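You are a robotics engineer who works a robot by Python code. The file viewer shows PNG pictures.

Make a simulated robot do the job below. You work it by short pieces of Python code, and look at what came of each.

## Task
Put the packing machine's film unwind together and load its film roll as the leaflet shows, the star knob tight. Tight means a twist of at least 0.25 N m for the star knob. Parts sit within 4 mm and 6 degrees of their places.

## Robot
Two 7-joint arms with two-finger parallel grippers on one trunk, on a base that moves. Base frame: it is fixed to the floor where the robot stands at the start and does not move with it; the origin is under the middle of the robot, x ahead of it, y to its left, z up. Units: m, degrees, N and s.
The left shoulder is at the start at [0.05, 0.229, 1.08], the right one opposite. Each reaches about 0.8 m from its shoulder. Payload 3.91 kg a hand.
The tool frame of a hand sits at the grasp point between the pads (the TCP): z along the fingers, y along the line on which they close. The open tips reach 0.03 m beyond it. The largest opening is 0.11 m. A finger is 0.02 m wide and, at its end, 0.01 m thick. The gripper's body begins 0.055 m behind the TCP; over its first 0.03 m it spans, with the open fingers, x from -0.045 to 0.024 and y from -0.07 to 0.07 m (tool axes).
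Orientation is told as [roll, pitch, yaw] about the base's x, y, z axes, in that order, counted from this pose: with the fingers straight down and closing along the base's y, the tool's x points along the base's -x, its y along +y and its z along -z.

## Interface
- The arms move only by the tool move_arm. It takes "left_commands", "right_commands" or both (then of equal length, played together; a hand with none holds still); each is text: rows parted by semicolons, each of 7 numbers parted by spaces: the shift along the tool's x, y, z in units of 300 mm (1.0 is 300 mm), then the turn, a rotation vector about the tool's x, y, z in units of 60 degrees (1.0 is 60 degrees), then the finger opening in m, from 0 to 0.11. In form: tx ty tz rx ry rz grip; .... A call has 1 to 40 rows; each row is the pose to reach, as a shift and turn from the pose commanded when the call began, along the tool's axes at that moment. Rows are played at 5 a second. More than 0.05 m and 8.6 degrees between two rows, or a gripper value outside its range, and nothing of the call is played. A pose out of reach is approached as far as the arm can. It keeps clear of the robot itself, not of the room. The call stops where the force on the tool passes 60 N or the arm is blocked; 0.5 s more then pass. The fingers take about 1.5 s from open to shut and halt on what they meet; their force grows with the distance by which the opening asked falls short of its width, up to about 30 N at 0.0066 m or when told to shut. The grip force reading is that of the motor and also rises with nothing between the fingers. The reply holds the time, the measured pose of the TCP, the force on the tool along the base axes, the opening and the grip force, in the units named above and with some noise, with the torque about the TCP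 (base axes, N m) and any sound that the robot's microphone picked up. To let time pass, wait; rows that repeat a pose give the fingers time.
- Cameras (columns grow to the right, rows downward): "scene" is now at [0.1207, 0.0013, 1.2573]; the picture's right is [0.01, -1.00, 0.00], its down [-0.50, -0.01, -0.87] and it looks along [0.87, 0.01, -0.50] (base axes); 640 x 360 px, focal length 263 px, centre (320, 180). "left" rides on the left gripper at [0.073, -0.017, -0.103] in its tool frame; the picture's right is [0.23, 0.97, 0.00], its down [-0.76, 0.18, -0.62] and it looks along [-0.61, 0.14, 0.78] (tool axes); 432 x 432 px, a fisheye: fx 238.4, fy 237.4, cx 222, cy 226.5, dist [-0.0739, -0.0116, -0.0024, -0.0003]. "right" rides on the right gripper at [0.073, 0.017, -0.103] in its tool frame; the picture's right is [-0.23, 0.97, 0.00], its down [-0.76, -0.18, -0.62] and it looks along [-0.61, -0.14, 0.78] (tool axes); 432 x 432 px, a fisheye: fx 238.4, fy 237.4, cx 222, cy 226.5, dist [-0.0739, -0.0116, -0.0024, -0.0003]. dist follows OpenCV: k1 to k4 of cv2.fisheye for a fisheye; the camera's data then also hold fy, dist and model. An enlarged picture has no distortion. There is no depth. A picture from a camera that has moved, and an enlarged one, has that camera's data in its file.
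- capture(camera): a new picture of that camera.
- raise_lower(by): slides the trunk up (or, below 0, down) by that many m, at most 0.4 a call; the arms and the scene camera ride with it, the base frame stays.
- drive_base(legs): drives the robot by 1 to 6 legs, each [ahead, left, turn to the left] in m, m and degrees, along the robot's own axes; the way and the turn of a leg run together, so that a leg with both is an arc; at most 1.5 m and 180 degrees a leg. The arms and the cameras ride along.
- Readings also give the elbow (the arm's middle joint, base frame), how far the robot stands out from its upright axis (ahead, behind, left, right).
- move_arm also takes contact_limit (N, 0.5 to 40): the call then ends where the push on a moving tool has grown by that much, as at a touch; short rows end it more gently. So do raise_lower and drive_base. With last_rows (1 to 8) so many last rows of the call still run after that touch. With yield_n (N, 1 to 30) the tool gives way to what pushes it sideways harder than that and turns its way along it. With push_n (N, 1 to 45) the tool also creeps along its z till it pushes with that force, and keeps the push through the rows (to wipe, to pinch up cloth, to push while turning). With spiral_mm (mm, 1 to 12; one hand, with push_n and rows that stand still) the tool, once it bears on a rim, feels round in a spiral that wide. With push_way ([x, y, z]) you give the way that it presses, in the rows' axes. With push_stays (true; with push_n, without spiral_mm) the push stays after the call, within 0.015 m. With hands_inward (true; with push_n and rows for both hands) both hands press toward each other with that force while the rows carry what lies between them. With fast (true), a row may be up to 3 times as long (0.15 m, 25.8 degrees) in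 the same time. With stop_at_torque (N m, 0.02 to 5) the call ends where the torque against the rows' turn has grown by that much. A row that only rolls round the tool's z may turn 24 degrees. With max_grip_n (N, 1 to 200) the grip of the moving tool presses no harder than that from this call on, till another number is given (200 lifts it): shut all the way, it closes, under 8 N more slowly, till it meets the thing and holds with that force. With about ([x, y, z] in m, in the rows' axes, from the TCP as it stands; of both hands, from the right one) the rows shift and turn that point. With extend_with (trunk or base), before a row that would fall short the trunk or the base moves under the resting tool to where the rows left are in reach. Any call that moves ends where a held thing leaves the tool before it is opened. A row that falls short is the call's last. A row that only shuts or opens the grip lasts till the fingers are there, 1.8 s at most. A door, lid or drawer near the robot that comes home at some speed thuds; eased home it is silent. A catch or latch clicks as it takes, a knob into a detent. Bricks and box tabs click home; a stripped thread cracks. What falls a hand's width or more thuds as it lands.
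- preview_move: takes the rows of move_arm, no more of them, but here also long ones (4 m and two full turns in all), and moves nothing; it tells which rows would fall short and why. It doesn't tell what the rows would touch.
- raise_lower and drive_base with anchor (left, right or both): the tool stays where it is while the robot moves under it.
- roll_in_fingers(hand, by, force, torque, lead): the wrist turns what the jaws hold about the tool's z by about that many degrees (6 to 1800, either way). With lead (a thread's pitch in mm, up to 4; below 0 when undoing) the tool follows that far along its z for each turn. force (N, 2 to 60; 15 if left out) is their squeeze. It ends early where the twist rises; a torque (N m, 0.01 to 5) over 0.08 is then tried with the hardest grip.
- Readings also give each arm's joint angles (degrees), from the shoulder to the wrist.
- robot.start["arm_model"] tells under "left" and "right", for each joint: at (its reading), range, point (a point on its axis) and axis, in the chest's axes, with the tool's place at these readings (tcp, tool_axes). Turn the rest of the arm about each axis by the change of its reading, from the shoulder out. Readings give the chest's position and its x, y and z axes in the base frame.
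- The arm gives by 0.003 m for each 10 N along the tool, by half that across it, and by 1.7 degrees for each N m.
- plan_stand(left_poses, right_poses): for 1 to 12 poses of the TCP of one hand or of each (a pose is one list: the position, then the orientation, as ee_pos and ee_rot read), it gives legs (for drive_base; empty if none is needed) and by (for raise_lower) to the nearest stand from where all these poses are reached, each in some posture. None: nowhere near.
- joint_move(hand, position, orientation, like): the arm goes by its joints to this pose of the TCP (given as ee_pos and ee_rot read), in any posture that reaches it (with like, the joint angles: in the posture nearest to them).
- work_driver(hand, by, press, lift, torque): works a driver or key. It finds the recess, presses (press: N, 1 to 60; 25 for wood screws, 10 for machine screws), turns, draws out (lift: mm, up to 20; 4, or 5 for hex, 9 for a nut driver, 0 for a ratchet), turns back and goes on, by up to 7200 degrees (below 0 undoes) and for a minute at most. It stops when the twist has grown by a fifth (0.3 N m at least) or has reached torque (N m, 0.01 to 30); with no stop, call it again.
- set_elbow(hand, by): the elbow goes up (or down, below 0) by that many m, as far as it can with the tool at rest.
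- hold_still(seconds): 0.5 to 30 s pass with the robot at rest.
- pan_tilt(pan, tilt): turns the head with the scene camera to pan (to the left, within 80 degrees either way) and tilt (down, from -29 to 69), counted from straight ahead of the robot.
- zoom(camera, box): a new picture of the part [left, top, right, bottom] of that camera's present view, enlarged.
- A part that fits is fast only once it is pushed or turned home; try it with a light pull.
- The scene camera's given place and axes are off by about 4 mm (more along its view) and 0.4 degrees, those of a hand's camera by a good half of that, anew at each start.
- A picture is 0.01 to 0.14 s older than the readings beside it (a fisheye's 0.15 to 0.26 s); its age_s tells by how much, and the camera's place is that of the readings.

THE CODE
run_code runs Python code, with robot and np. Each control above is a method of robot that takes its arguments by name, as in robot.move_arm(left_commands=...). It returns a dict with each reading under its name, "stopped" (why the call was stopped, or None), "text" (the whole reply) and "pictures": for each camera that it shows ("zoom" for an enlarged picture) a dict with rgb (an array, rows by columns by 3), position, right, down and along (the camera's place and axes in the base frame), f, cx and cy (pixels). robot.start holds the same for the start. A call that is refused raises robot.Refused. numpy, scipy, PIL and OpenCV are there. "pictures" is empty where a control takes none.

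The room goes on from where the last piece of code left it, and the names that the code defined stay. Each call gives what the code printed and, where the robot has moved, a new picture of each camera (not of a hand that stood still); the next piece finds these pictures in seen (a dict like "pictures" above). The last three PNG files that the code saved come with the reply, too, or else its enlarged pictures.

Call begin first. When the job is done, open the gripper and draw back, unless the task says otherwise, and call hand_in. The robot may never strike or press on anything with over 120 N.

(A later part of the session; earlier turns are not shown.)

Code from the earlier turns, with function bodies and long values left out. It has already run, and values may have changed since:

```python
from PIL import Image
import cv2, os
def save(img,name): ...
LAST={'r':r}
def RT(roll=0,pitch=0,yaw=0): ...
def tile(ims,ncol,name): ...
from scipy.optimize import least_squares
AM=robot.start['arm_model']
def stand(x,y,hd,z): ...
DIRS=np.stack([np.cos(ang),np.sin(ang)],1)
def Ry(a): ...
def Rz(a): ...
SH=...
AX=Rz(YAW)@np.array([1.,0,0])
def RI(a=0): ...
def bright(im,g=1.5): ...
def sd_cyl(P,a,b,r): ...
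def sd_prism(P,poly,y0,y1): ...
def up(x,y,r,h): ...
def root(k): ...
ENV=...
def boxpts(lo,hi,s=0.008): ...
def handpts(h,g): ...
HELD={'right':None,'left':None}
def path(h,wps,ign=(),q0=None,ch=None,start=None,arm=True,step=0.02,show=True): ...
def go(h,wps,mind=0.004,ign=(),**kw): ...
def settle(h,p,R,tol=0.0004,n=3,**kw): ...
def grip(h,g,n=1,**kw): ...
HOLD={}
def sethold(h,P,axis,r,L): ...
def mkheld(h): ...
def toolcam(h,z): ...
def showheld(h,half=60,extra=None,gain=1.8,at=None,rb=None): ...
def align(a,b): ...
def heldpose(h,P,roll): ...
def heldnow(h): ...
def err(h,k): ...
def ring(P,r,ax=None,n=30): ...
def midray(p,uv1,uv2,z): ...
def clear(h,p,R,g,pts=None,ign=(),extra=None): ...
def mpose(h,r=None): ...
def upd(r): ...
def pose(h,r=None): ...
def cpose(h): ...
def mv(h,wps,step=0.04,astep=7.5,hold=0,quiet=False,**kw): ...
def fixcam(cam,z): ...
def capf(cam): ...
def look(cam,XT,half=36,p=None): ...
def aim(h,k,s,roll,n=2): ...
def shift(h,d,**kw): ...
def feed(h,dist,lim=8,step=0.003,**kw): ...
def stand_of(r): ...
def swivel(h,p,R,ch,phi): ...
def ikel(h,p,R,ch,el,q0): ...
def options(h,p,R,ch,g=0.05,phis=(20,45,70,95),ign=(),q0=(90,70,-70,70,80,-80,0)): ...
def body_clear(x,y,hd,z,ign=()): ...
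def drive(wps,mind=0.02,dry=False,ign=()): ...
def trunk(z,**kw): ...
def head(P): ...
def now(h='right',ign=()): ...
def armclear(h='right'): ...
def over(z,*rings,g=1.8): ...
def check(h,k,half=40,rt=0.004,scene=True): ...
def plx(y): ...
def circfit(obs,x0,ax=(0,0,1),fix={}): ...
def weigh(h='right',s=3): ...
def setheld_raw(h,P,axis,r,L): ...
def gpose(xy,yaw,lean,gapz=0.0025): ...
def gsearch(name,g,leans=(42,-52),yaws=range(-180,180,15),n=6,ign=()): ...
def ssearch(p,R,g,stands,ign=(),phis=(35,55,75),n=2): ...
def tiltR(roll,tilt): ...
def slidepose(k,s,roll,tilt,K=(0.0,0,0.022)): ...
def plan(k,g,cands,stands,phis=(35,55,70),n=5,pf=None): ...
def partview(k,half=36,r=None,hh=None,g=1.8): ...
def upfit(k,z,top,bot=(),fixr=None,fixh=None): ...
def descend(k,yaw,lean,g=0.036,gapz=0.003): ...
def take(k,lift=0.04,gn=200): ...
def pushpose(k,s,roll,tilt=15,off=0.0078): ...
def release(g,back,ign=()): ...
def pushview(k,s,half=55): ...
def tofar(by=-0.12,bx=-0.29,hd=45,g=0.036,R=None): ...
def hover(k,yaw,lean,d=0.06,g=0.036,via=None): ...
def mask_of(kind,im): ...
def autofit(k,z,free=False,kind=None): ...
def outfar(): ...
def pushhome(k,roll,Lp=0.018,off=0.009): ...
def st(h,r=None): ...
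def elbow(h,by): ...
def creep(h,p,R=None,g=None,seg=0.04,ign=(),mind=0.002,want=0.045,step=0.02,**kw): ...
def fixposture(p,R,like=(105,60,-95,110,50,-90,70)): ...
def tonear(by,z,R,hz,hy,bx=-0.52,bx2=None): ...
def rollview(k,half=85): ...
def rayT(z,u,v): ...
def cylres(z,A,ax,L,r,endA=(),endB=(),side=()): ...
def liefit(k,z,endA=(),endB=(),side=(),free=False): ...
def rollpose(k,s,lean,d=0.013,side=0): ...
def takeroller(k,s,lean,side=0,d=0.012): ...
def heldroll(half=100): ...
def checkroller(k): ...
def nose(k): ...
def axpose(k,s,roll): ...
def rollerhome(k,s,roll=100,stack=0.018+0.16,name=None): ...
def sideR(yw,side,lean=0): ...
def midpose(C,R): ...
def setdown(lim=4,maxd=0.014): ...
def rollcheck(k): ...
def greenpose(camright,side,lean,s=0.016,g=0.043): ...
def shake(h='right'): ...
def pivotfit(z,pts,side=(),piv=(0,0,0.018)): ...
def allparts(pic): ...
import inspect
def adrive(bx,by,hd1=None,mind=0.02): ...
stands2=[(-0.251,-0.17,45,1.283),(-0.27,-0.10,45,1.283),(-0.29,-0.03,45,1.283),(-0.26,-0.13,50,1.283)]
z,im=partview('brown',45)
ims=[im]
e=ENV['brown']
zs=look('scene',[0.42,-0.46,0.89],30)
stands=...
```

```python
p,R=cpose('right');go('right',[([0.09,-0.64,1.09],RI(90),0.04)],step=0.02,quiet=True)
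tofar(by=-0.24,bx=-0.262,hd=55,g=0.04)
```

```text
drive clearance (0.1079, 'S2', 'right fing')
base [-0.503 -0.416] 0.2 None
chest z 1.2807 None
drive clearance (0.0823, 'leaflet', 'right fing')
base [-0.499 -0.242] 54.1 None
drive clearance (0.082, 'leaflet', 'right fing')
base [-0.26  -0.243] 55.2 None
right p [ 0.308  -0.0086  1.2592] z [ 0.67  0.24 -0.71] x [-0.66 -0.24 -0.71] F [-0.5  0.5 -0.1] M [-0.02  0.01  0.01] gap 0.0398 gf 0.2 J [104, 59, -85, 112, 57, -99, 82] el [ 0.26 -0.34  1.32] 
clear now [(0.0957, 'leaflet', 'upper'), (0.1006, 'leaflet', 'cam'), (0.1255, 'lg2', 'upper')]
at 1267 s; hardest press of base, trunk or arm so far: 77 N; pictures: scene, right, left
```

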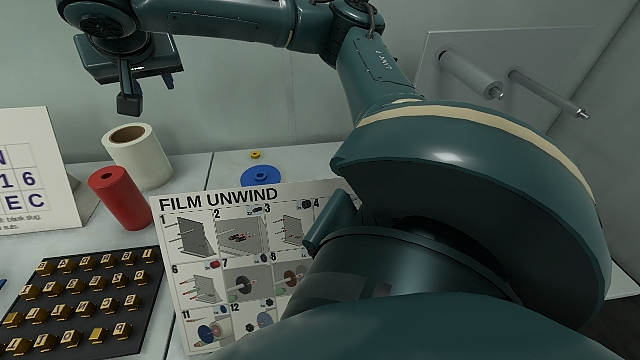

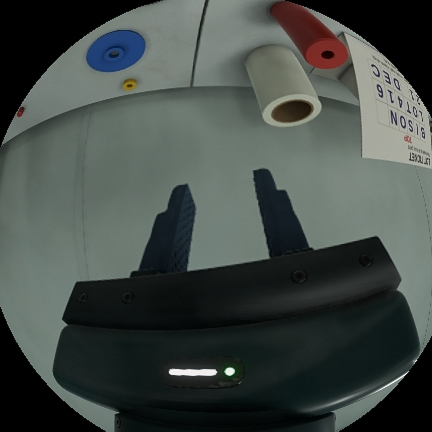

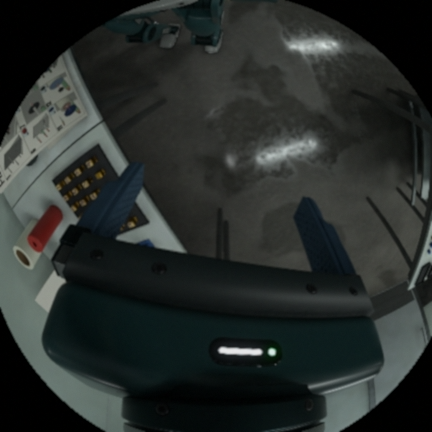

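```python
pg,Rg=gpose(ENV['col2'][1],-70,22)
print(pg)
creep('right',[0.45,-0.16,1.17],Rz(-10)@Ry(-30)@RT(),0.04,seg=0.06,want=0.06)
print(options('right',[0.48,-0.36,1.03],Rg,stand(-0.26,-0.243,55.2,1.281)))
print(options('right',pg,Rg,stand(-0.26,-0.243,55.2,1.281)))
print(AM['right']['range'])
```

```text
[ 0.5031 -0.459   0.9141]
right p [ 0.4501 -0.1604  1.1702] z [ 0.49 -0.09 -0.87] x [-0.86  0.15 -0.5 ] F [-0.6 -0.3 -0.4] M [ 0.   -0.01  0.02] gap 0.0398 gf 0.0 J [94, 76, -86, 94, 62, -94, 80] el [ 0.25 -0.42  1.29] 
  arm (0.0786, 'leaflet', 'upper') chest 1.2853
[(20, array([ 127,   85, -145,   75,   78,  -83,  117]), 2, (0.048, 'rS1', 'upper'), array([ 0.23, -0.47,  1.29])), (45, array([ 127,   85, -145,   76,   77,  -83,  117]), 2, (0.0472, 'rS1', 'upper'), array([ 0.23, -0.48,  1.29])), (70, array([ 127,   85, -145,   76,   77,  -83,  117]), 2, (0.0464, 'rS1', 'upper'), array([ 0.23, -0.48,  1.29])), (95, array([ 10,  80, -11,  76,  61, -95, 113]), 20, (0.0295, 'leaflet', 'upper'), array([ 0.22, -0.48,  1.23]))]
[(20, array([  94,   79, -145,   55,   98,  -53,  105]), 2, (0.0615, 'leaflet', 'upper'), array([ 0.24, -0.45,  1.27])), (45, array([  90,   81, -138,   55,   95,  -55,  105]), 9, (0.059, 'leaflet', 'upper'), array([ 0.24, -0.45,  1.27])), (70, array([ 16,  81, -43,  55,  74, -66, 104]), 49, (0.026, 'leaflet', 'upper'), array([ 0.22, -0.48,  1.22])), (95, array([ -2,  70,  -3,  55,  53, -77,  98]), 38, (-0.0127, 'leaflet', 'upper'), array([ 0.21, -0.48,  1.17]))]
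[[-66.0, 170.0], [-23.0, 147.0], [-147.0, 147.0], [2.0, 144.0], [-164.0, 164.0], [-115.0, 115.0], [-172.0, 172.0]]
at 1272 s; hardest press of base, trunk or arm so far: 77 N; pictures: scene, right
```

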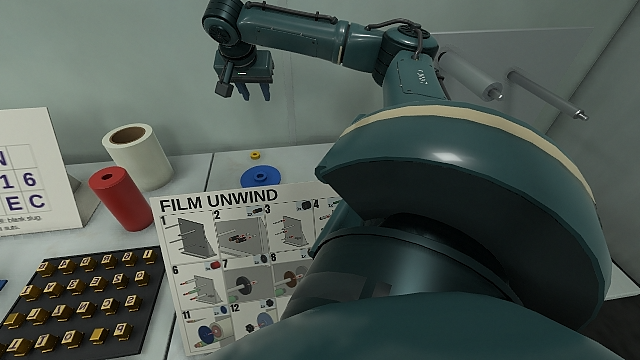

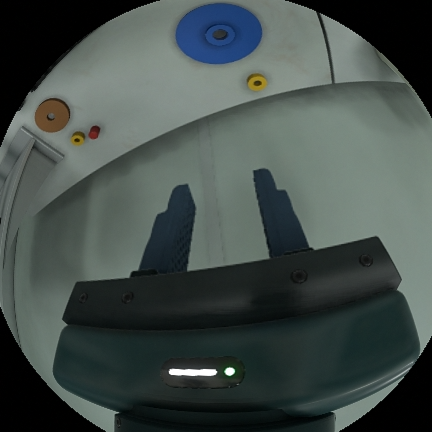

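```python
z,im=partview('blue',55)
try: autofit('blue',z,free=True,kind='blue')
except Exception as e: print(e)
e=ENV['blue'];ENV['hub']=up(e[1][0],e[1][1],0.02,0.022)
save(over(z,ring(e[1],e[3],[0,0,1]),ring(e[2],e[3],[0,0,1]),ring(ENV['hub'][2],0.02,[0,0,1])),'b.png')
creep('right',[0.50,-0.27,1.05],Rz(-35)@Ry(-25)@RT(),0.04,seg=0.05,want=0.055)
creep('right',[0.50,-0.39,0.985],Rz(-60)@Ry(-22)@RT(),0.04,seg=0.04,want=0.045)
z,im=partview('col2');save(im,'a.png')
```

```text
blue [ 0.4549 -0.1316  0.0629  0.0018] rms px 0.3
right p [ 0.4998 -0.2705  1.0499] z [ 0.34 -0.24 -0.91] x [-0.74  0.52 -0.42] F [-0.5 -0.9 -0.2] M [ 0.   -0.01 -0.01] gap 0.0398 gf 0.0 J [80, 81, -90, 80, 65, -80, 93] el [ 0.24 -0.45  1.27] 
  arm (0.065, 'rS1', 'upper') chest 1.2853
  elbow up (0.0406, 'rS1', 'upper') -> (0.0503, 'rS1', 'upper')
right p [ 0.5003 -0.3896  0.9849] z [ 0.18 -0.32 -0.93] x [-0.47  0.8  -0.37] F [-0.4 -0.   0.6] M [0.01 0.04 0.02] gap 0.0398 gf 0.0 J [106, 85, -133, 70, 78, -69, 105] el [ 0.23 -0.47  1.28] 
  arm (0.0469, 'rS1', 'upper') chest 1.2853
at 1281 s; hardest press of base, trunk or arm so far: 77 N; pictures: scene, right, left, b.png, a.png
```

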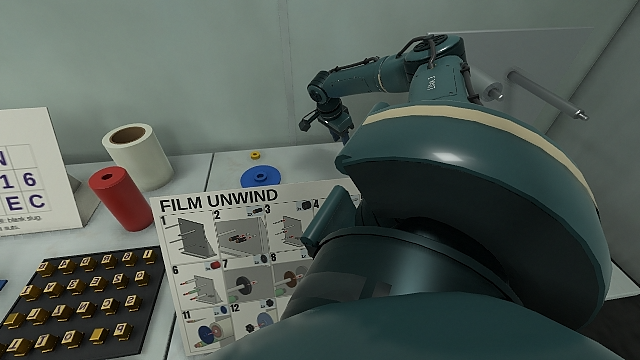

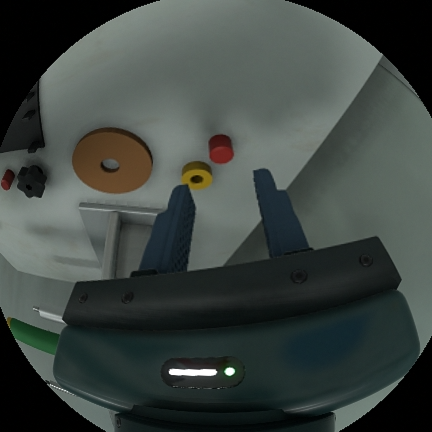

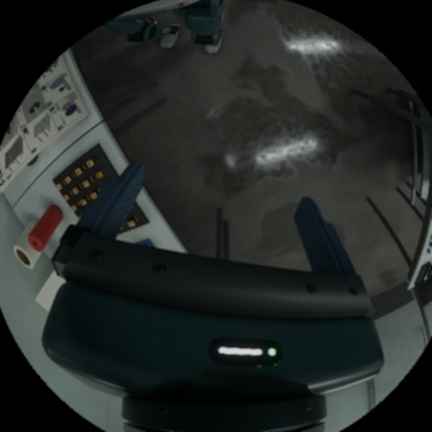

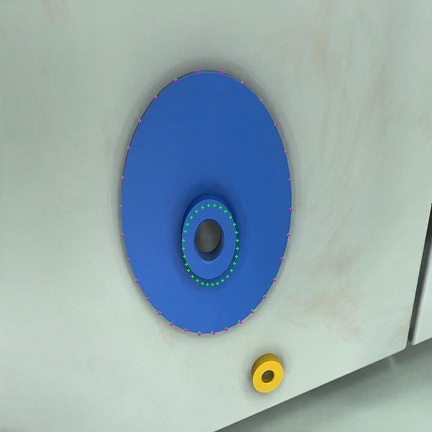

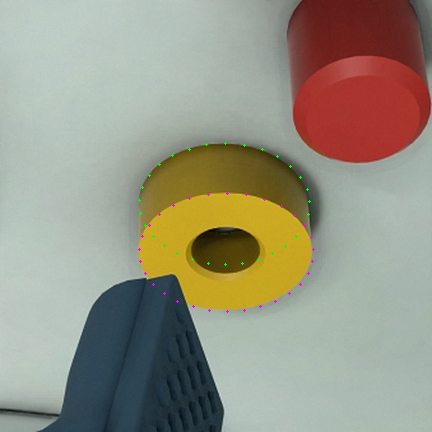

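```python
e=ENV['blue'];ENV['blue']=up(e[1][0]-0.001,e[1][1],0.0625,0.006);ENV['hub']=up(e[1][0]-0.001,e[1][1],0.02,0.022)
z,im=partview('brown',55);autofit('brown',z,free=True,kind='brown')
zk=look('right',[0.305,-0.485,0.9],30);e=ENV['knob'];imk=over(zk,ring(e[1],e[3],[0,0,1]),ring(e[2],e[3],[0,0,1]));save(imk,'b.png')
pg,Rg=gpose(ENV['col2'][1],-70,22,0.003)
creep('right',pg-Rg[:,2]*0.04,Rg,0.04,seg=0.03,want=0.04,step=0.012)
upd(robot.hold_still(seconds=0.5))
z,im=partview('col2');autofit('col2',z)
z=descend('col2',-70,22,0.04)
```

```text
brown [ 0.4133 -0.4621  0.0448  0.0079] rms px 0.3
right p [ 0.4979 -0.4448  0.9517] z [ 0.13 -0.35 -0.93] x [-0.32  0.87 -0.38] F [-0.7 -0.4 -0.5] M [-0.01  0.01  0.04] gap 0.0398 gf 0.0 J [99, 86, -135, 63, 84, -63, 109] el [ 0.23 -0.48  1.28] 
  arm (0.042, 'rS1', 'upper') chest 1.2853
col2 [ 0.5065 -0.4657  0.016   0.012 ] rms px 0.5
right p [ 0.5005 -0.4487  0.9425] z [ 0.13 -0.35 -0.93] x [-0.32  0.87 -0.38] F [ 0.6 -0.4  0.9] M [-0.    0.01 -0.03] gap 0.0398 gf 0.0 J [97, 84, -136, 61, 87, -61, 108] el [ 0.23 -0.47  1.28] 
  arm (0.0477, 'rS1', 'upper') chest 1.2853
right p [ 0.5043 -0.4596  0.9147] z [ 0.13 -0.35 -0.93] x [-0.32  0.87 -0.38] F [0.1 0.2 0.5] M [-0.01  0.02 -0.01] gap 0.0398 gf 0.1 J [88, 81, -135, 55, 94, -55, 105] el [ 0.24 -0.46  1.26] 
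  arm (0.0555, 'leaflet', 'upper') chest 1.2782
at 1287 s; hardest press of base, trunk or arm so far: 77 N; pictures: scene, right, left, b.png, a.png
```

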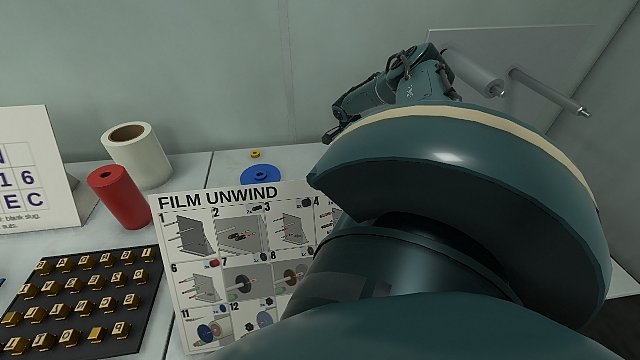

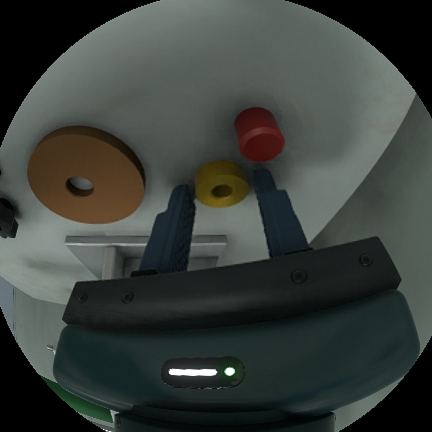

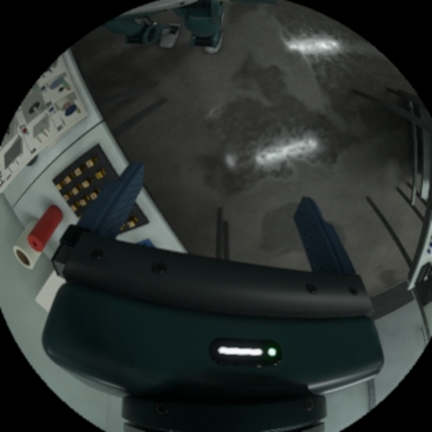

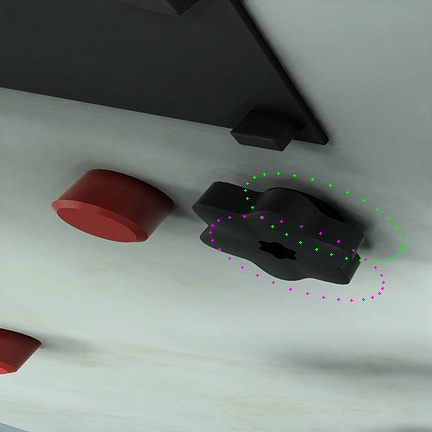

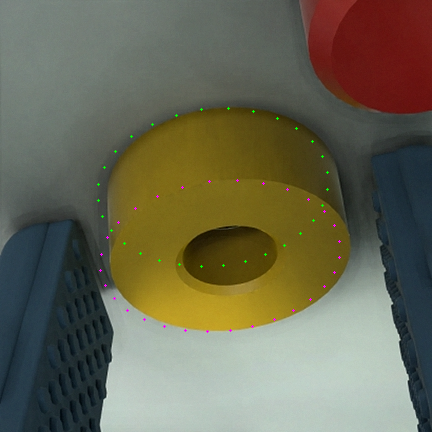

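```python
autofit('col2',z)
z=take('col2',lift=0.04)
```

```text
col2 [ 0.5077 -0.4653  0.016   0.012 ] rms px 0.8
right p [ 0.5046 -0.461   0.9154] z [ 0.13 -0.35 -0.93] x [-0.32  0.87 -0.38] F [-0.6 -0.   0.5] M [-0.01  0.01  0.01] gap 0.0312 gf 30.3 J [88, 81, -135, 55, 94, -55, 105] el [ 0.24 -0.45  1.26] 
raw in-hand [0.0086 0.0015 0.0347] [ 0.3778 -0.0016  0.9259]
right p [ 0.5045 -0.4606  0.9551] z [ 0.13 -0.35 -0.93] x [-0.32  0.87 -0.38] F [-0.2 -0.2  0.3] M [0.01 0.01 0.01] gap 0.0312 gf 30.8 J [96, 87, -130, 61, 84, -65, 105] el [ 0.23 -0.48  1.27] 
  arm (0.0323, 'rS1', 'upper') chest 1.2782
at 1291 s; hardest press of base, trunk or arm so far: 77 N; pictures: scene, right, a.png
```

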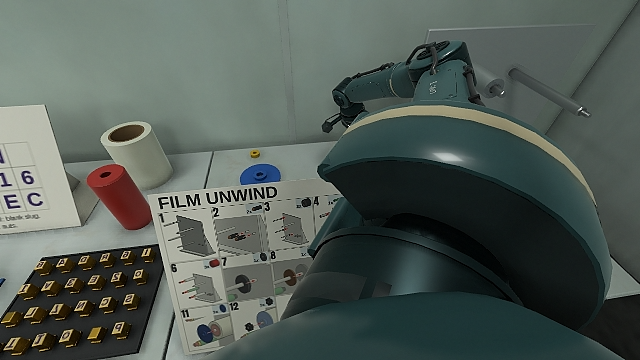

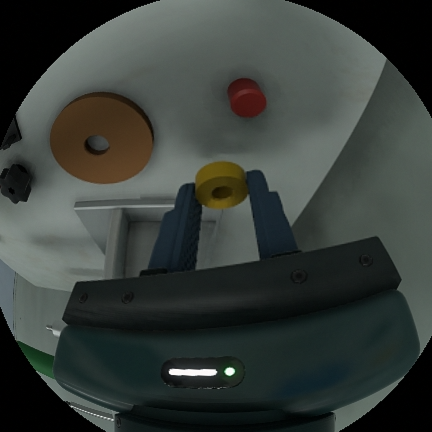

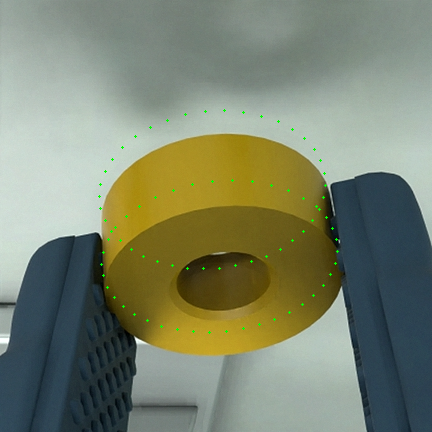

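```python
def heldfit(kind,z=None,h='right',ch=0,freey=False,half=45,ta=3):
    H=HOLD[h]
    if z is None: z,_=showheld(h,half)
    m=mask_of(kind,z['rgb']).astype(np.uint8);m=cv2.morphologyEx(m,cv2.MORPH_OPEN,np.ones((3,3),np.uint8))
    cs,_=cv2.findContours(m,cv2.RETR_EXTERNAL,cv2.CHAIN_APPROX_NONE);pr=toolcam(h,z);c0=pr(np.array([H['c']-H['a']*H['L']/2]))[0]
    cs=[c for c in cs if cv2.contourArea(c)>500]
    c=max(cs,key=lambda c:cv2.pointPolygonTest(cv2.convexHull(c),(float(c0[0]),float(c0[1])),True))
    S=(c[:,0,:]@DIRS.T).max(0)+0.5;t=np.linspace(0,2*np.pi,90,endpoint=False);a0=np.arctan2(H['a'][0],H['a'][2])
    def f(x):
        a=np.array([np.sin(x[3]),0,np.cos(x[3])]);b=np.cross([0,1,0],a);e=np.cross(a,b);C=np.outer(np.cos(t),b)+np.outer(np.sin(t),e)
        P=np.vstack([x[:3]+C*H['r'],x[:3]-a*(H['L']-ch)+C*H['r'],x[:3]-a*H['L']+C*(H['r']-ch)])
        return np.r_[(pr(P)@DIRS.T).max(0)-S,(x[1]-H['c'][1])*(300 if freey else 3000),np.degrees(x[3]-a0)*ta]
    s=least_squares(f,np.r_[H['c'],a0],x_scale=[0.001]*3+[0.01],loss='soft_l1',f_scale=1.0);x=s.x
    print('held fit',np.round(x[:3],4),'was',np.round(H['c'],4),'angle',round(np.degrees(x[3]),1),'was',round(np.degrees(a0),1),'rms',round(float(s.fun[:-2].std()),2))
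    H['c']=x[:3].copy();H['a']=np.array([np.sin(x[3]),0,np.cos(x[3])]);mkheld(h)
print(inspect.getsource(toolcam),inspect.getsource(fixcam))
heldfit('yellow',ta=0.5)
z,im=showheld('right',45);save(im,'a.png')
```

```text
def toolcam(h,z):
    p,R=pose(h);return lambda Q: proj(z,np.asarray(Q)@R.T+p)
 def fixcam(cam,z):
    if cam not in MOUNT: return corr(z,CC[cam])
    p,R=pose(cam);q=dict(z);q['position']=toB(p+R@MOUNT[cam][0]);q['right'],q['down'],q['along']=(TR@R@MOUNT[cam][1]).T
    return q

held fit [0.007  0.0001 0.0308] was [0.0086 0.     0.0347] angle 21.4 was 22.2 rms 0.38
at 1291 s; hardest press of base, trunk or arm so far: 77 N; pictures: a.png
```

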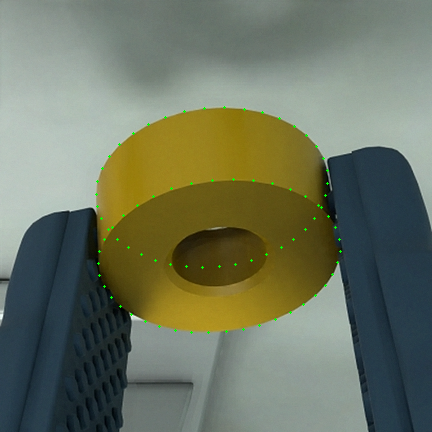

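```python
creep('right',[0.50,-0.39,0.975],Rz(-55)@Ry(-22)@RT(),seg=0.04,want=0.045,step=0.012)
creep('right',[0.49,-0.29,0.975],Rz(-25)@Ry(-25)@RT(),seg=0.04,want=0.045,step=0.015)
shake()
z,im=showheld('right',45);save(im,'a.png')
creep('right',[0.47,-0.2,1.12],Rz(-10)@Ry(-30)@RT(),seg=0.06,want=0.05)
outfar()
```

```text
elbow up (0.0328, 'rS1', 'upper') -> (0.0352, 'rS1', 'upper')
right p [ 0.5001 -0.3898  0.9752] z [ 0.21 -0.3  -0.93] x [-0.53  0.76 -0.37] F [ 0.2 -0.2  0.2] M [-0.04  0.   -0.02] gap 0.0312 gf 30.1 J [99, 87, -125, 71, 76, -68, 102] el [ 0.23 -0.48  1.28] 
  arm (0.0364, 'rS1', 'upper') chest 1.2821
  elbow up (0.0409, 'rS1', 'upper') -> (0.0458, 'rS1', 'upper')
right p [ 0.4899 -0.2901  0.9751] z [ 0.38 -0.17 -0.91] x [-0.82  0.38 -0.42] F [-0.   0.6  0.1] M [ 0.01 -0.01  0.02] gap 0.0312 gf 30.1 J [100, 82, -128, 82, 67, -60, 92] el [ 0.24 -0.46  1.28] 
  arm (0.0605, 'rS1', 'upper') chest 1.2848
right p [ 0.4899 -0.2901  0.9753] z [ 0.38 -0.18 -0.91] x [-0.82  0.38 -0.42] F [ 0.9 -0.1 -0.4] M [ 0.02 -0.03 -0.05] gap 0.0312 gf 30.0 J [97, 83, -124, 82, 67, -61, 91] el [ 0.24 -0.46  1.28] 
right p [ 0.4703 -0.2     1.1202] z [ 0.49 -0.09 -0.87] x [-0.85  0.15 -0.5 ] F [0.2 0.5 0.5] M [-0.01 -0.03  0.03] gap 0.0312 gf 30.3 J [108, 81, -110, 94, 63, -82, 80] el [ 0.24 -0.45  1.3 ] 
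  arm (0.0702, 'rS1', 'upper') chest 1.2824
right p [ 0.47   -0.1997  1.1196] z [ 0.49 -0.09 -0.87] x [-0.85  0.15 -0.5 ] F [-0.2  0.1  1.1] M [ 0.01 -0.01 -0.04] gap 0.0312 gf 29.7 J [108, 81, -110, 94, 63, -82, 80] el [ 0.24 -0.45  1.3 ] 
  arm (0.0703, 'rS1', 'upper') chest 1.2824
  elbow up (0.0497, 'rS1', 'upper') -> (0.0569, 'rS1', 'upper')
right p [ 0.3478 -0.1644  1.2583] z [ 0.7   0.12 -0.71] x [-0.69 -0.13 -0.71] F [ 0.2 -0.6 -0.1] M [ 0.01 -0.01  0.01] gap 0.0312 gf 29.9 J [146, 85, -125, 125, 60, -97, 77] el [ 0.23 -0.48  1.32] 
  arm (0.0561, 'rS1', 'upper') chest 1.2855
at 1311 s; hardest press of base, trunk or arm so far: 77 N; pictures: scene, right, a.png
```

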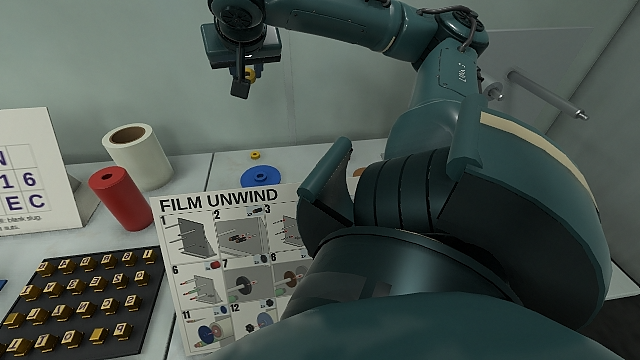

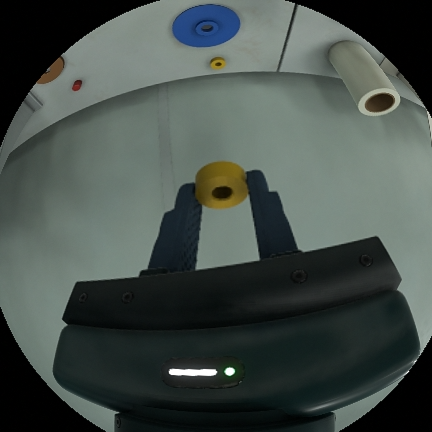

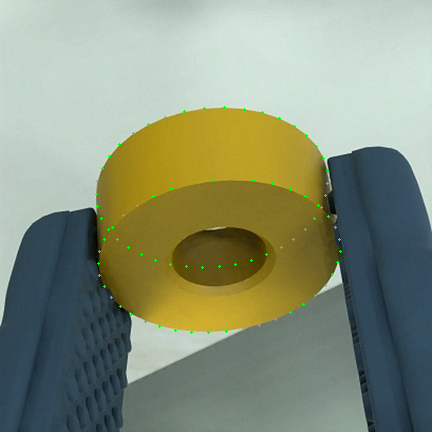

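```python
for roll in (60,90,110):
    pa,Ra=heldpose('right',SH['S3']-AX*0.0,roll)
    print(roll,options('right',pa,Ra,stand(-0.47,-0.52,0,1.16),0.031,phis=(45,70,95),q0=(84,50,-105,100,-25,-50,30)))
pa,Ra=heldpose('right',SH['S3']-AX*0.05,90)
tonear(-0.52,1.16,Ra,1.05,-0.76,bx=-0.52,bx2=-0.47)
```

```text
60 [(45, array([ 112,   41, -145,   95,  -35,  -35,   34]), 2, (0.1195, 'table', 'fore'), array([-0.19, -0.94,  1.24])), (70, array([  96,   51, -119,   95,  -26,  -26,    7]), 28, (0.1195, 'table', 'fore'), array([-0.21, -0.98,  1.17])), (95, array([ 66,  54, -78,  95,  -1, -22, -38]), 49, (0.1194, 'table', 'fore'), array([-0.24, -0.99,  1.08]))]
90 [(45, array([ 106,   40, -145,   92,  -51,  -46,   73]), 2, (0.0824, 'table', 'fore'), array([-0.18, -0.94,  1.21])), (70, array([  90,   51, -117,   92,  -54,  -33,   58]), 30, (0.0824, 'table', 'fore'), array([-0.21, -0.98,  1.15])), (95, array([ 61,  53, -77,  92, -47, -19,  31]), 52, (0.0824, 'table', 'fore'), array([-0.24, -0.98,  1.07]))]
110 [(45, array([ 102,   39, -145,   89,  -53,  -56,   93]), 2, (0.057, 'table', 'fore'), array([-0.17, -0.93,  1.2 ])), (70, array([  85,   49, -116,   89,  -61,  -42,   81]), 31, (0.057, 'table', 'fore'), array([-0.21, -0.97,  1.13])), (95, array([ 58,  51, -77,  89, -67, -26,  67]), 55, (0.057, 'table', 'fore'), array([-0.24, -0.98,  1.05]))]
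drive clearance (0.0594, 'rS1', 'right upper')
base [-0.52  -0.242] 2.1 None
drive clearance (0.071, 'bin', 'legs')
base [-0.518 -0.519] 0.3 None
chest z 1.1581 None
drive clearance (0.0692, 'S3', 'right fing')
base [-0.472 -0.519] 0.2 None
right p [ 0.1107 -0.7617  1.0526] z [ 0.93  0.37 -0.  ] x [ 0.37 -0.93  0.01] F [-0.3 -0.  -0.3] M [ 0.06  0.01 -0.03] gap 0.0312 gf 30.2 J [86, 66, -105, 111, -42, -29, 37] el [-0.28 -1.02  1.14]
at 1333 s; hardest press of base, trunk or arm so far: 77 N; pictures: scene, right, left
```

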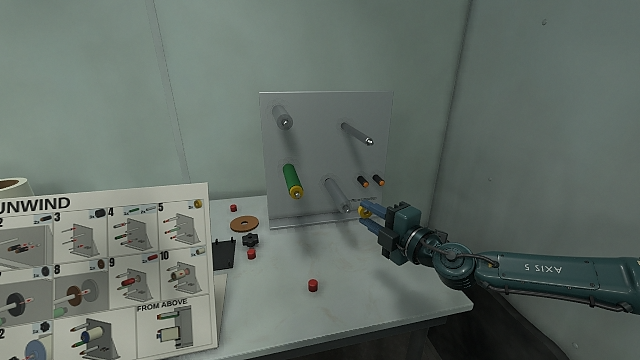

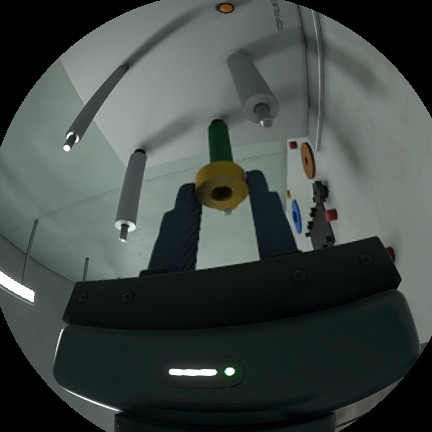

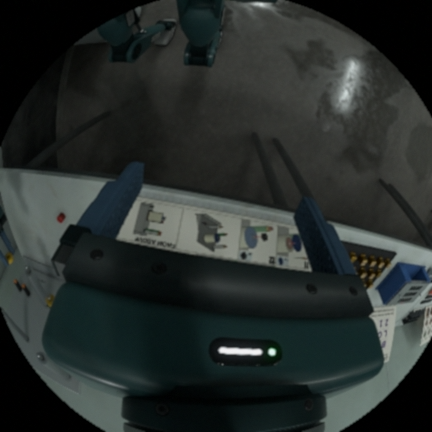

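```python
go('right',[heldpose('right',SH['S3']-AX*0.04,90)],step=0.015,quiet=True)
aim('right','S3',-0.012,90)
heldfit('yellow',ta=1)
aim('right','S3',-0.010,90,n=1)
z=check('right','S3')
```

```text
S3: depth -11.9 mm, to plate 213.8; lateral y,z [-0.1  0.1] angle y,z [0.   0.15]
held fit [0.0073 0.0002 0.0306] was [0.007  0.0001 0.0308] angle 21.7 was 21.4 rms 0.93
  S3: depth -10.0 mm, to plate 211.9; lateral y,z [-0.3  0. ] angle y,z [-0.25  0.15]
at 1337 s; hardest press of base, trunk or arm so far: 77 N; pictures: scene, right, a.png
```

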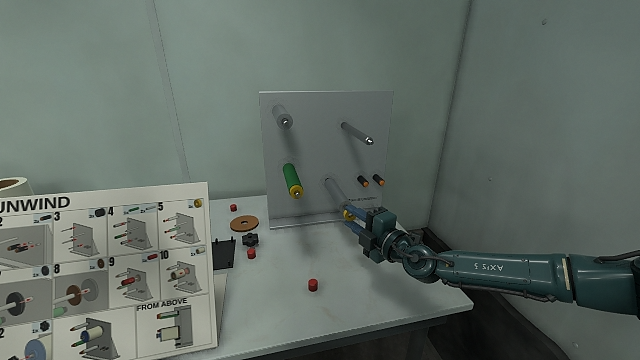

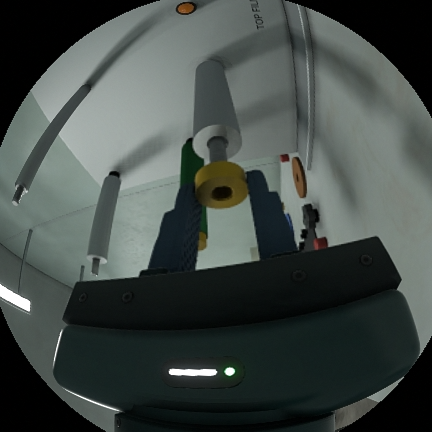

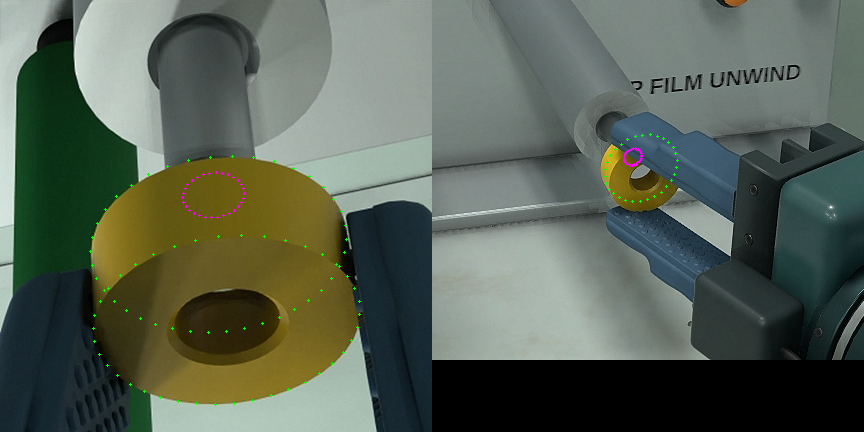

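```python
def collar_on(k):
    feed('right',0.030,8,0.002);s,lat=err('right',k)
    if not LAST['r']['stopped']:
        feed('right',0.010,6,0.001);s,lat=err('right',k)
    c,a=heldnow('right');d=plx(c[1])-c[0]
    if d>0.181: print('NOT HOME');check('right',k);return
    grip('right',0.046);HELD['right']=None
    p,R=cpose('right');go('right',[(p-AX*0.045,R)],step=0.01,ign=(k,'r'+k),hold=2)
    ENV['c'+k]=('cyl',root(k)-AX*0.19,root(k)-AX*0.178,0.016)
    upd(robot.hold_still(seconds=0.5))
    z=look('right',SH[k]+AX*0.015,40);zs=look('scene',SH[k]+AX*0.015,24)
    tile([over(z,ring(root(k)-AX*0.19,0.016),ring(SH[k],0.004),g=1.4),bright(zs['rgb'],1.3)[:,104:536]],2,'a.png')
collar_on('S3')
```

```text
right p [ 0.1991 -0.7464  1.0105] z [ 0.93  0.38 -0.  ] x [ 0.38 -0.93 -0.  ] F [-0.8 -2.8 -0.5] M [-0.    0.01 -0.05] gap 0.0312 gf 30.2 J [78, 51, -100, 86, -57, -24, 53] el [-0.21 -0.98  1.11] 
  S3: depth 19.8 mm, to plate 182.1; lateral y,z [-0.1  0. ] angle y,z [-0.05 -0.07]
right p [ 0.2034 -0.7467  1.0103] z [0.93 0.38 0.  ] x [ 0.38 -0.93 -0.  ] F [-2.3 -2.   0.7] M [-0.03 -0.01 -0.04] gap 0.0312 gf 29.8 J [78, 50, -99, 85, -58, -24, 54] el [-0.21 -0.97  1.11] stopped in row 8 (right hand): the force on the tool changed by as much as was asked; the commanded pose now l
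  S3: depth 24.1 mm, to plate 177.8; lateral y,z [-0.3 -0.1] angle y,z [0.05 0.11]
right p [ 0.2036 -0.7455  1.0108] z [0.93 0.38 0.  ] x [ 0.38 -0.93 -0.  ] F [ 0.1 -0.3  0. ] M [0.03 0.02 0.03] gap 0.046 gf 0.1 J [78, 50, -99, 85, -58, -24, 54] el [-0.21 -0.97  1.11] 
right p [ 0.1581 -0.7457  1.0111] z [0.92 0.38 0.  ] x [ 0.38 -0.92 -0.  ] F [ 0.6 -0.7  0.1] M [ 0.02 -0.01  0.03] gap 0.046 gf 0.0 J [78, 56, -100, 97, -52, -28, 46] el [-0.24 -1.    1.11]
at 1345 s; hardest press of base, trunk or arm so far: 77 N; pictures: scene, right, a.png
```

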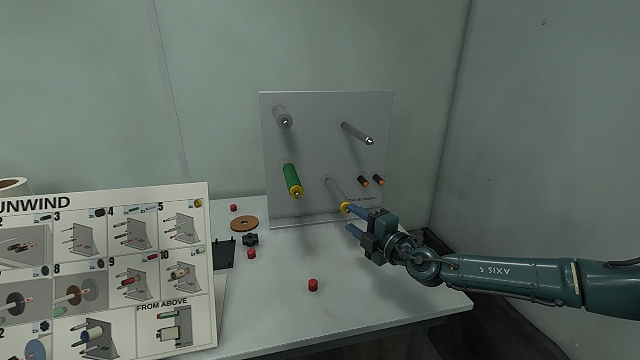

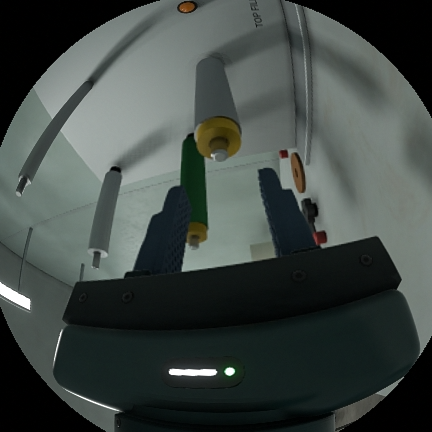

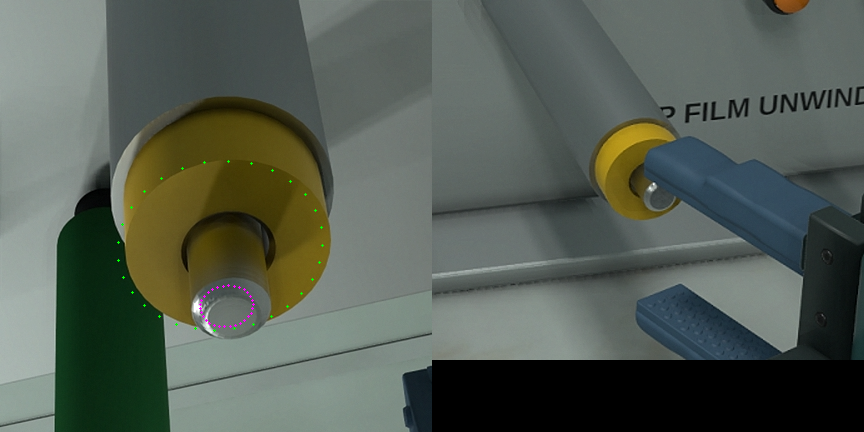

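```python
plan('col3',0.046,[(0,25),(10,30),(15,25),(15,32)],[(-0.255,-0.16,48,1.283),(-0.255,-0.17,50,1.283),(-0.258,-0.15,50,1.283)],n=5)
p,R=cpose('right');go('right',[([0.09,-0.74,1.06],RI(90),0.046)],step=0.02,quiet=True)
tofar(by=-0.155,bx=-0.256,hd=49,g=0.046)
```

```text
(0.059, "yaw 15 lean 32 hand (0.0343, 'hub', 'cam') stand [-0.26, -0.17, 50.0, 1.28] phi 35 q [86, 50, -139, 49, 100, -24, 44] arm (0.0509, 'leaflet', 'upper')")
   (0.057, "yaw 10 lean 30 hand (0.039, 'hub', 'cam') stand [-0.26, -0.16, 48.0, 1.28] phi 35 q [84, 47, -136, 44, 102, -29, 44] arm (0.0457, 'leaflet', 'upper')")
   (0.055, "yaw 15 lean 25 hand (0.0461, 'wall', 'body') stand [-0.26, -0.15, 50.0, 1.28] phi 35 q [80, 51, -128, 40, 113, -34, 24] arm (0.0402, 'leaflet', 'upper')")
   (0.051, "yaw 0 lean 25 hand (0.0469, 'blue', 'fing') stand [-0.26, -0.15, 50.0, 1.28] phi 35 q [84, 46, -141, 38, 116, -35, 44] arm (0.0447, 'leaflet', 'upper')")
drive clearance (0.077, 'bin', 'legs')
base [-0.496 -0.521] 0.0 None
chest z 1.2802 None
drive clearance (0.0846, 'leaflet', 'right fing')
base [-0.501 -0.152] 50.1 None
drive clearance (0.0837, 'leaflet', 'right fing')
base [-0.256 -0.155] 49.4 None
right p [0.3338 0.0238 1.2597] z [ 0.69  0.18 -0.71] x [-0.69 -0.17 -0.71] F [0.5 0.4 0.6] M [-0.01 -0.   -0.01] gap 0.046 gf 0.1 J [105, 58, -87, 111, 58, -98, 82] el [ 0.25 -0.3   1.33] 
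clear now [(0.0973, 'leaflet', 'upper'), (0.1103, 'leaflet', 'cam'), (0.1337, 'lg2', 'upper')]
at 1365 s; hardest press of base, trunk or arm so far: 77 N; pictures: scene, right, left
```

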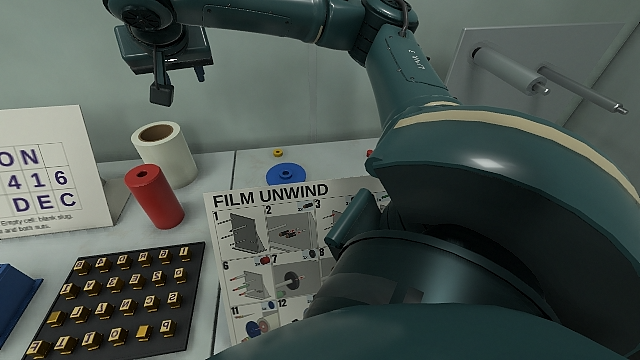

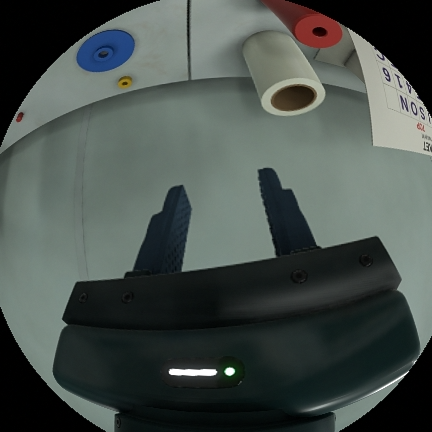

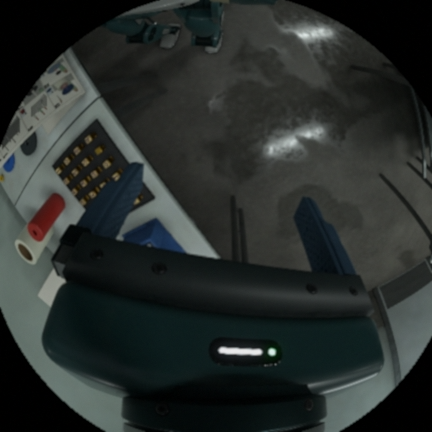

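```python
creep('right',[0.44,-0.10,1.14],Rz(10)@Ry(-25)@RT(),0.046,seg=0.06,want=0.07)
elbow('right',0.03)
upd(robot.hold_still(seconds=0.5))
zb=look('right',[0.454,-0.132,0.89],55);zk=look('right',[0.28,-0.066,0.89],45)
ZB1=zb;ZK1=zk
e=ENV['black'];tile([over(zb,ring(ENV['blue'][2],0.0625,[0,0,1]),ring(ENV['hub'][2],0.02,[0,0,1]),g=1.3),over(zk,ring(e[1],e[3],[0,0,1]),ring(e[2],e[3],[0,0,1]))],2,'b.png')
z=hover('col3',12,28,0.05,0.046)
```

```text
right p [ 0.4403 -0.1001  1.14  ] z [ 0.42  0.07 -0.91] x [-0.89 -0.15 -0.42] F [-0.3 -0.3  0.3] M [-0.01 -0.    0.01] gap 0.046 gf 0.1 J [92, 76, -87, 96, 70, -82, 60] el [ 0.23 -0.39  1.28] 
  arm (0.0715, 'leaflet', 'upper') chest 1.2801
right p [ 0.4403 -0.1001  1.14  ] z [ 0.42  0.07 -0.91] x [-0.89 -0.15 -0.42] F [-0.1  0.7 -0.2] M [-0.01 -0.01  0.  ] gap 0.046 gf 0.0 J [115, 75, -114, 96, 75, -77, 62] el [ 0.23 -0.39  1.31] 
right p [ 0.5425 -0.1184  0.9581] z [ 0.46  0.1  -0.88] x [-0.86 -0.18 -0.47] F [-0.1 -0.2  0.2] M [-0.04  0.03  0.02] gap 0.046 gf 0.1 J [87, 62, -118, 62, 80, -41, 49] el [ 0.25 -0.32  1.26] 
  arm (0.0552, 'leaflet', 'upper') chest 1.2794
at 1378 s; hardest press of base, trunk or arm so far: 77 N; pictures: scene, right, b.png, a.png
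```

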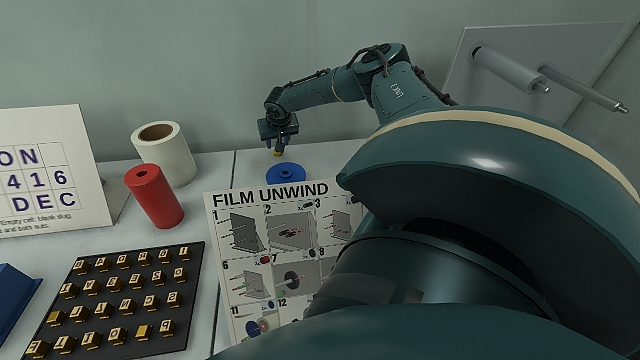

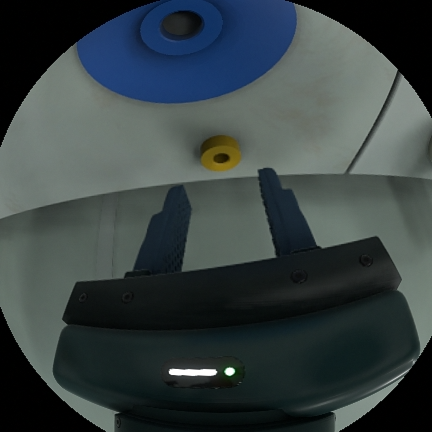

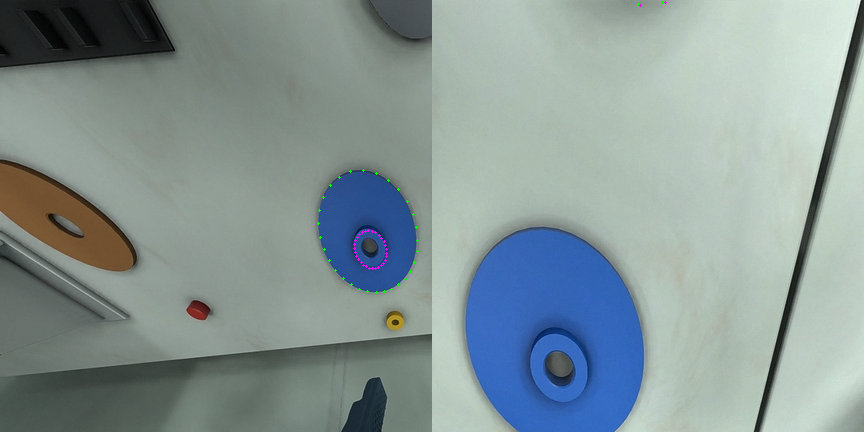

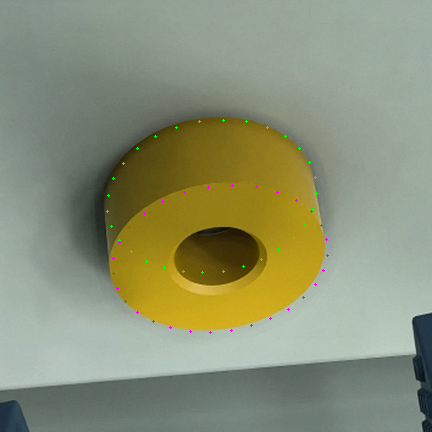

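```python
autofit('col3',z)
z=descend('col3',12,28,0.046)
save(Image.open('a.png').convert('RGB'),'b.png')
autofit('col3',z)
z=take('col3',lift=0.04)
heldfit('yellow',z,ta=1)
shake()
z,im=showheld('right',45);save(im,'a.png')
```

```text
col3 [ 0.5729 -0.1124  0.016   0.012 ] rms px 0.4
right p [ 0.5508 -0.1171  0.9405] z [ 0.46  0.1  -0.88] x [-0.86 -0.18 -0.47] F [-0.  -0.6 -0.4] M [0.01 0.01 0.01] gap 0.046 gf 0.0 J [83, 59, -118, 56, 85, -38, 46] el [ 0.26 -0.3   1.25] 
  arm (0.0503, 'leaflet', 'upper') chest 1.283
right p [ 0.5647 -0.1141  0.9142] z [ 0.46  0.1  -0.88] x [-0.86 -0.18 -0.47] F [ 1.3 -0.7  0.2] M [-0.02  0.02  0.02] gap 0.046 gf 0.0 J [76, 53, -114, 44, 92, -35, 38] el [ 0.25 -0.27  1.23] 
  arm (0.0337, 'leaflet', 'upper') chest 1.2829
col3 [ 0.5725 -0.1118  0.016   0.012 ] rms px 0.5
right p [ 0.5647 -0.1141  0.9142] z [ 0.46  0.1  -0.88] x [-0.86 -0.18 -0.47] F [-0.8 -0.3  0.6] M [-0.03 -0.01  0.02] gap 0.0307 gf 29.8 J [76, 53, -114, 44, 92, -35, 38] el [ 0.26 -0.28  1.23] 
raw in-hand [0.0089 0.0006 0.034 ] [ 0.4695 -0.0015  0.8829]
right p [ 0.5646 -0.1142  0.9544] z [ 0.46  0.1  -0.88] x [-0.86 -0.18 -0.47] F [-0.2  0.3  0.6] M [ 0.01  0.01 -0.01] gap 0.0307 gf 30.0 J [82, 58, -114, 51, 87, -40, 40] el [ 0.26 -0.29  1.25] 
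  arm (0.049, 'leaflet', 'upper') chest 1.2829
held fit [0.0089 0.0001 0.0341] was [0.0089 0.     0.034 ] angle 27.3 was 28.0 rms 0.74
right p [ 0.5645 -0.1144  0.9541] z [ 0.46  0.1  -0.88] x [-0.86 -0.18 -0.47] F [ 0.4 -0.1 -0.4] M [-0.01  0.02  0.  ] gap 0.0307 gf 29.6 J [84, 58, -116, 52, 88, -40, 41] el [ 0.26 -0.29  1.25]
at 1387 s; hardest press of base, trunk or arm so far: 77 N; pictures: scene, right, b.png, a.png
```

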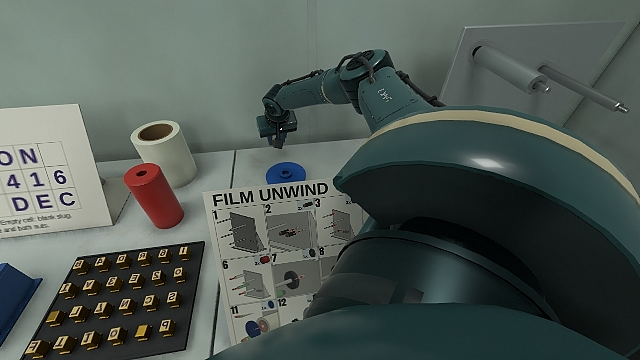

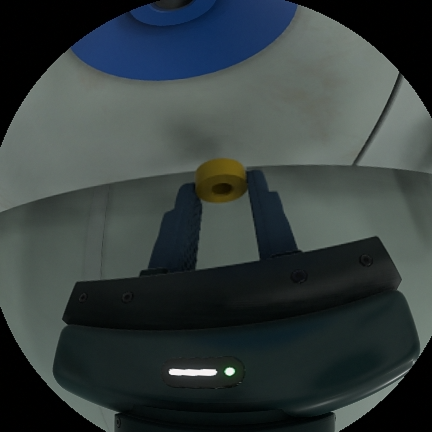

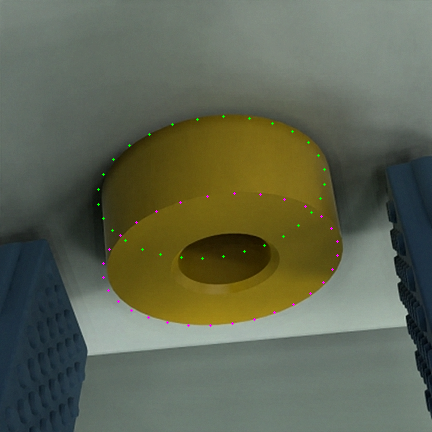

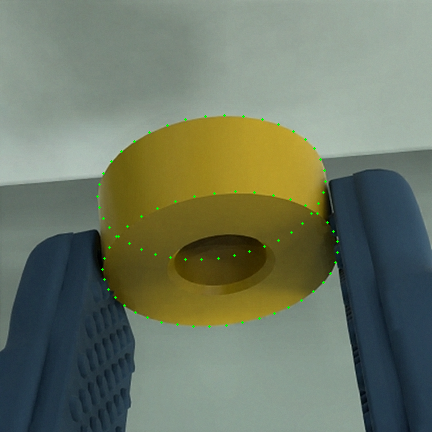

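```python
for roll in (60,90):
    pa,Ra=heldpose('right',SH['S1'],roll)
    print(roll,options('right',pa,Ra,stand(-0.45,-0.40,0,1.283),0.031,phis=(45,70,95),q0=(84,50,-105,100,-25,-50,30)))
outfar()
pa,Ra=heldpose('right',SH['S1']-AX*0.05,90)
tonear(-0.40,1.283,Ra,1.25,-0.64,bx=-0.52,bx2=-0.45)
```

```text
60 [(45, array([ 130,   44, -145,  104,  -18,  -21,   20]), 2, (0.1737, 'S1', 'fore'), array([-0.21, -0.84,  1.42])), (70, array([ 117,   53, -124,  104,    9,  -20,  -18]), 23, (0.1738, 'S1', 'fore'), array([-0.22, -0.87,  1.36])), (95, array([ 84,  57, -81, 104,  37, -28, -65]), 40, (0.1738, 'S1', 'fore'), array([-0.22, -0.88,  1.27]))]
90 [(45, array([ 124,   46, -145,  103,  -48,  -34,   70]), 2, (0.173, 'SP', 'fore'), array([-0.2 , -0.84,  1.39])), (70, array([ 110,   54, -124,  103,  -41,  -25,   52]), 23, (0.1729, 'SP', 'fore'), array([-0.21, -0.87,  1.34])), (95, array([ 75,  58, -79, 103,  -7, -16,  -1]), 41, (0.1729, 'SP', 'fore'), array([-0.23, -0.88,  1.24]))]
right p [ 0.4703 -0.1144  1.1199] z [ 0.46  0.1  -0.88] x [-0.86 -0.19 -0.47] F [-0.5  0.3 -1.3] M [-0.01 -0.02  0.02] gap 0.0307 gf 29.7 J [107, 77, -110, 92, 71, -70, 56] el [ 0.23 -0.39  1.31] 
  arm (0.0864, 'leaflet', 'upper') chest 1.2852
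right p [ 0.3497 -0.0744  1.26  ] z [ 0.7   0.12 -0.7 ] x [-0.69 -0.12 -0.71] F [-0.5 -0.1  0.1] M [ 0.03 -0.01  0.01] gap 0.0307 gf 30.3 J [124, 75, -106, 122, 61, -94, 80] el [ 0.23 -0.39  1.34] 
  arm (0.1073, 'leaflet', 'upper') chest 1.285
drive clearance (0.0737, 'leaflet', 'right held')
base [-0.519 -0.15 ] 0.1 None
drive clearance (0.1219, 'leaflet', 'right fing')
base [-0.521 -0.402] 0.0 None
chest z 1.2852 None
drive clearance (0.046, 'S1', 'right held')
base [-0.447 -0.398] 0.1 None
right p [ 0.1322 -0.6381  1.2489] z [ 0.88  0.47 -0.  ] x [ 0.47 -0.88 -0.  ] F [0.3 0.2 0.2] M [-0.03 -0.   -0.04] gap 0.0307 gf 30.2 J [89, 70, -95, 111, -24, -15, 22] el [-0.27 -0.91  1.28]
at 1414 s; hardest press of base, trunk or arm so far: 77 N; pictures: scene, right, left
```

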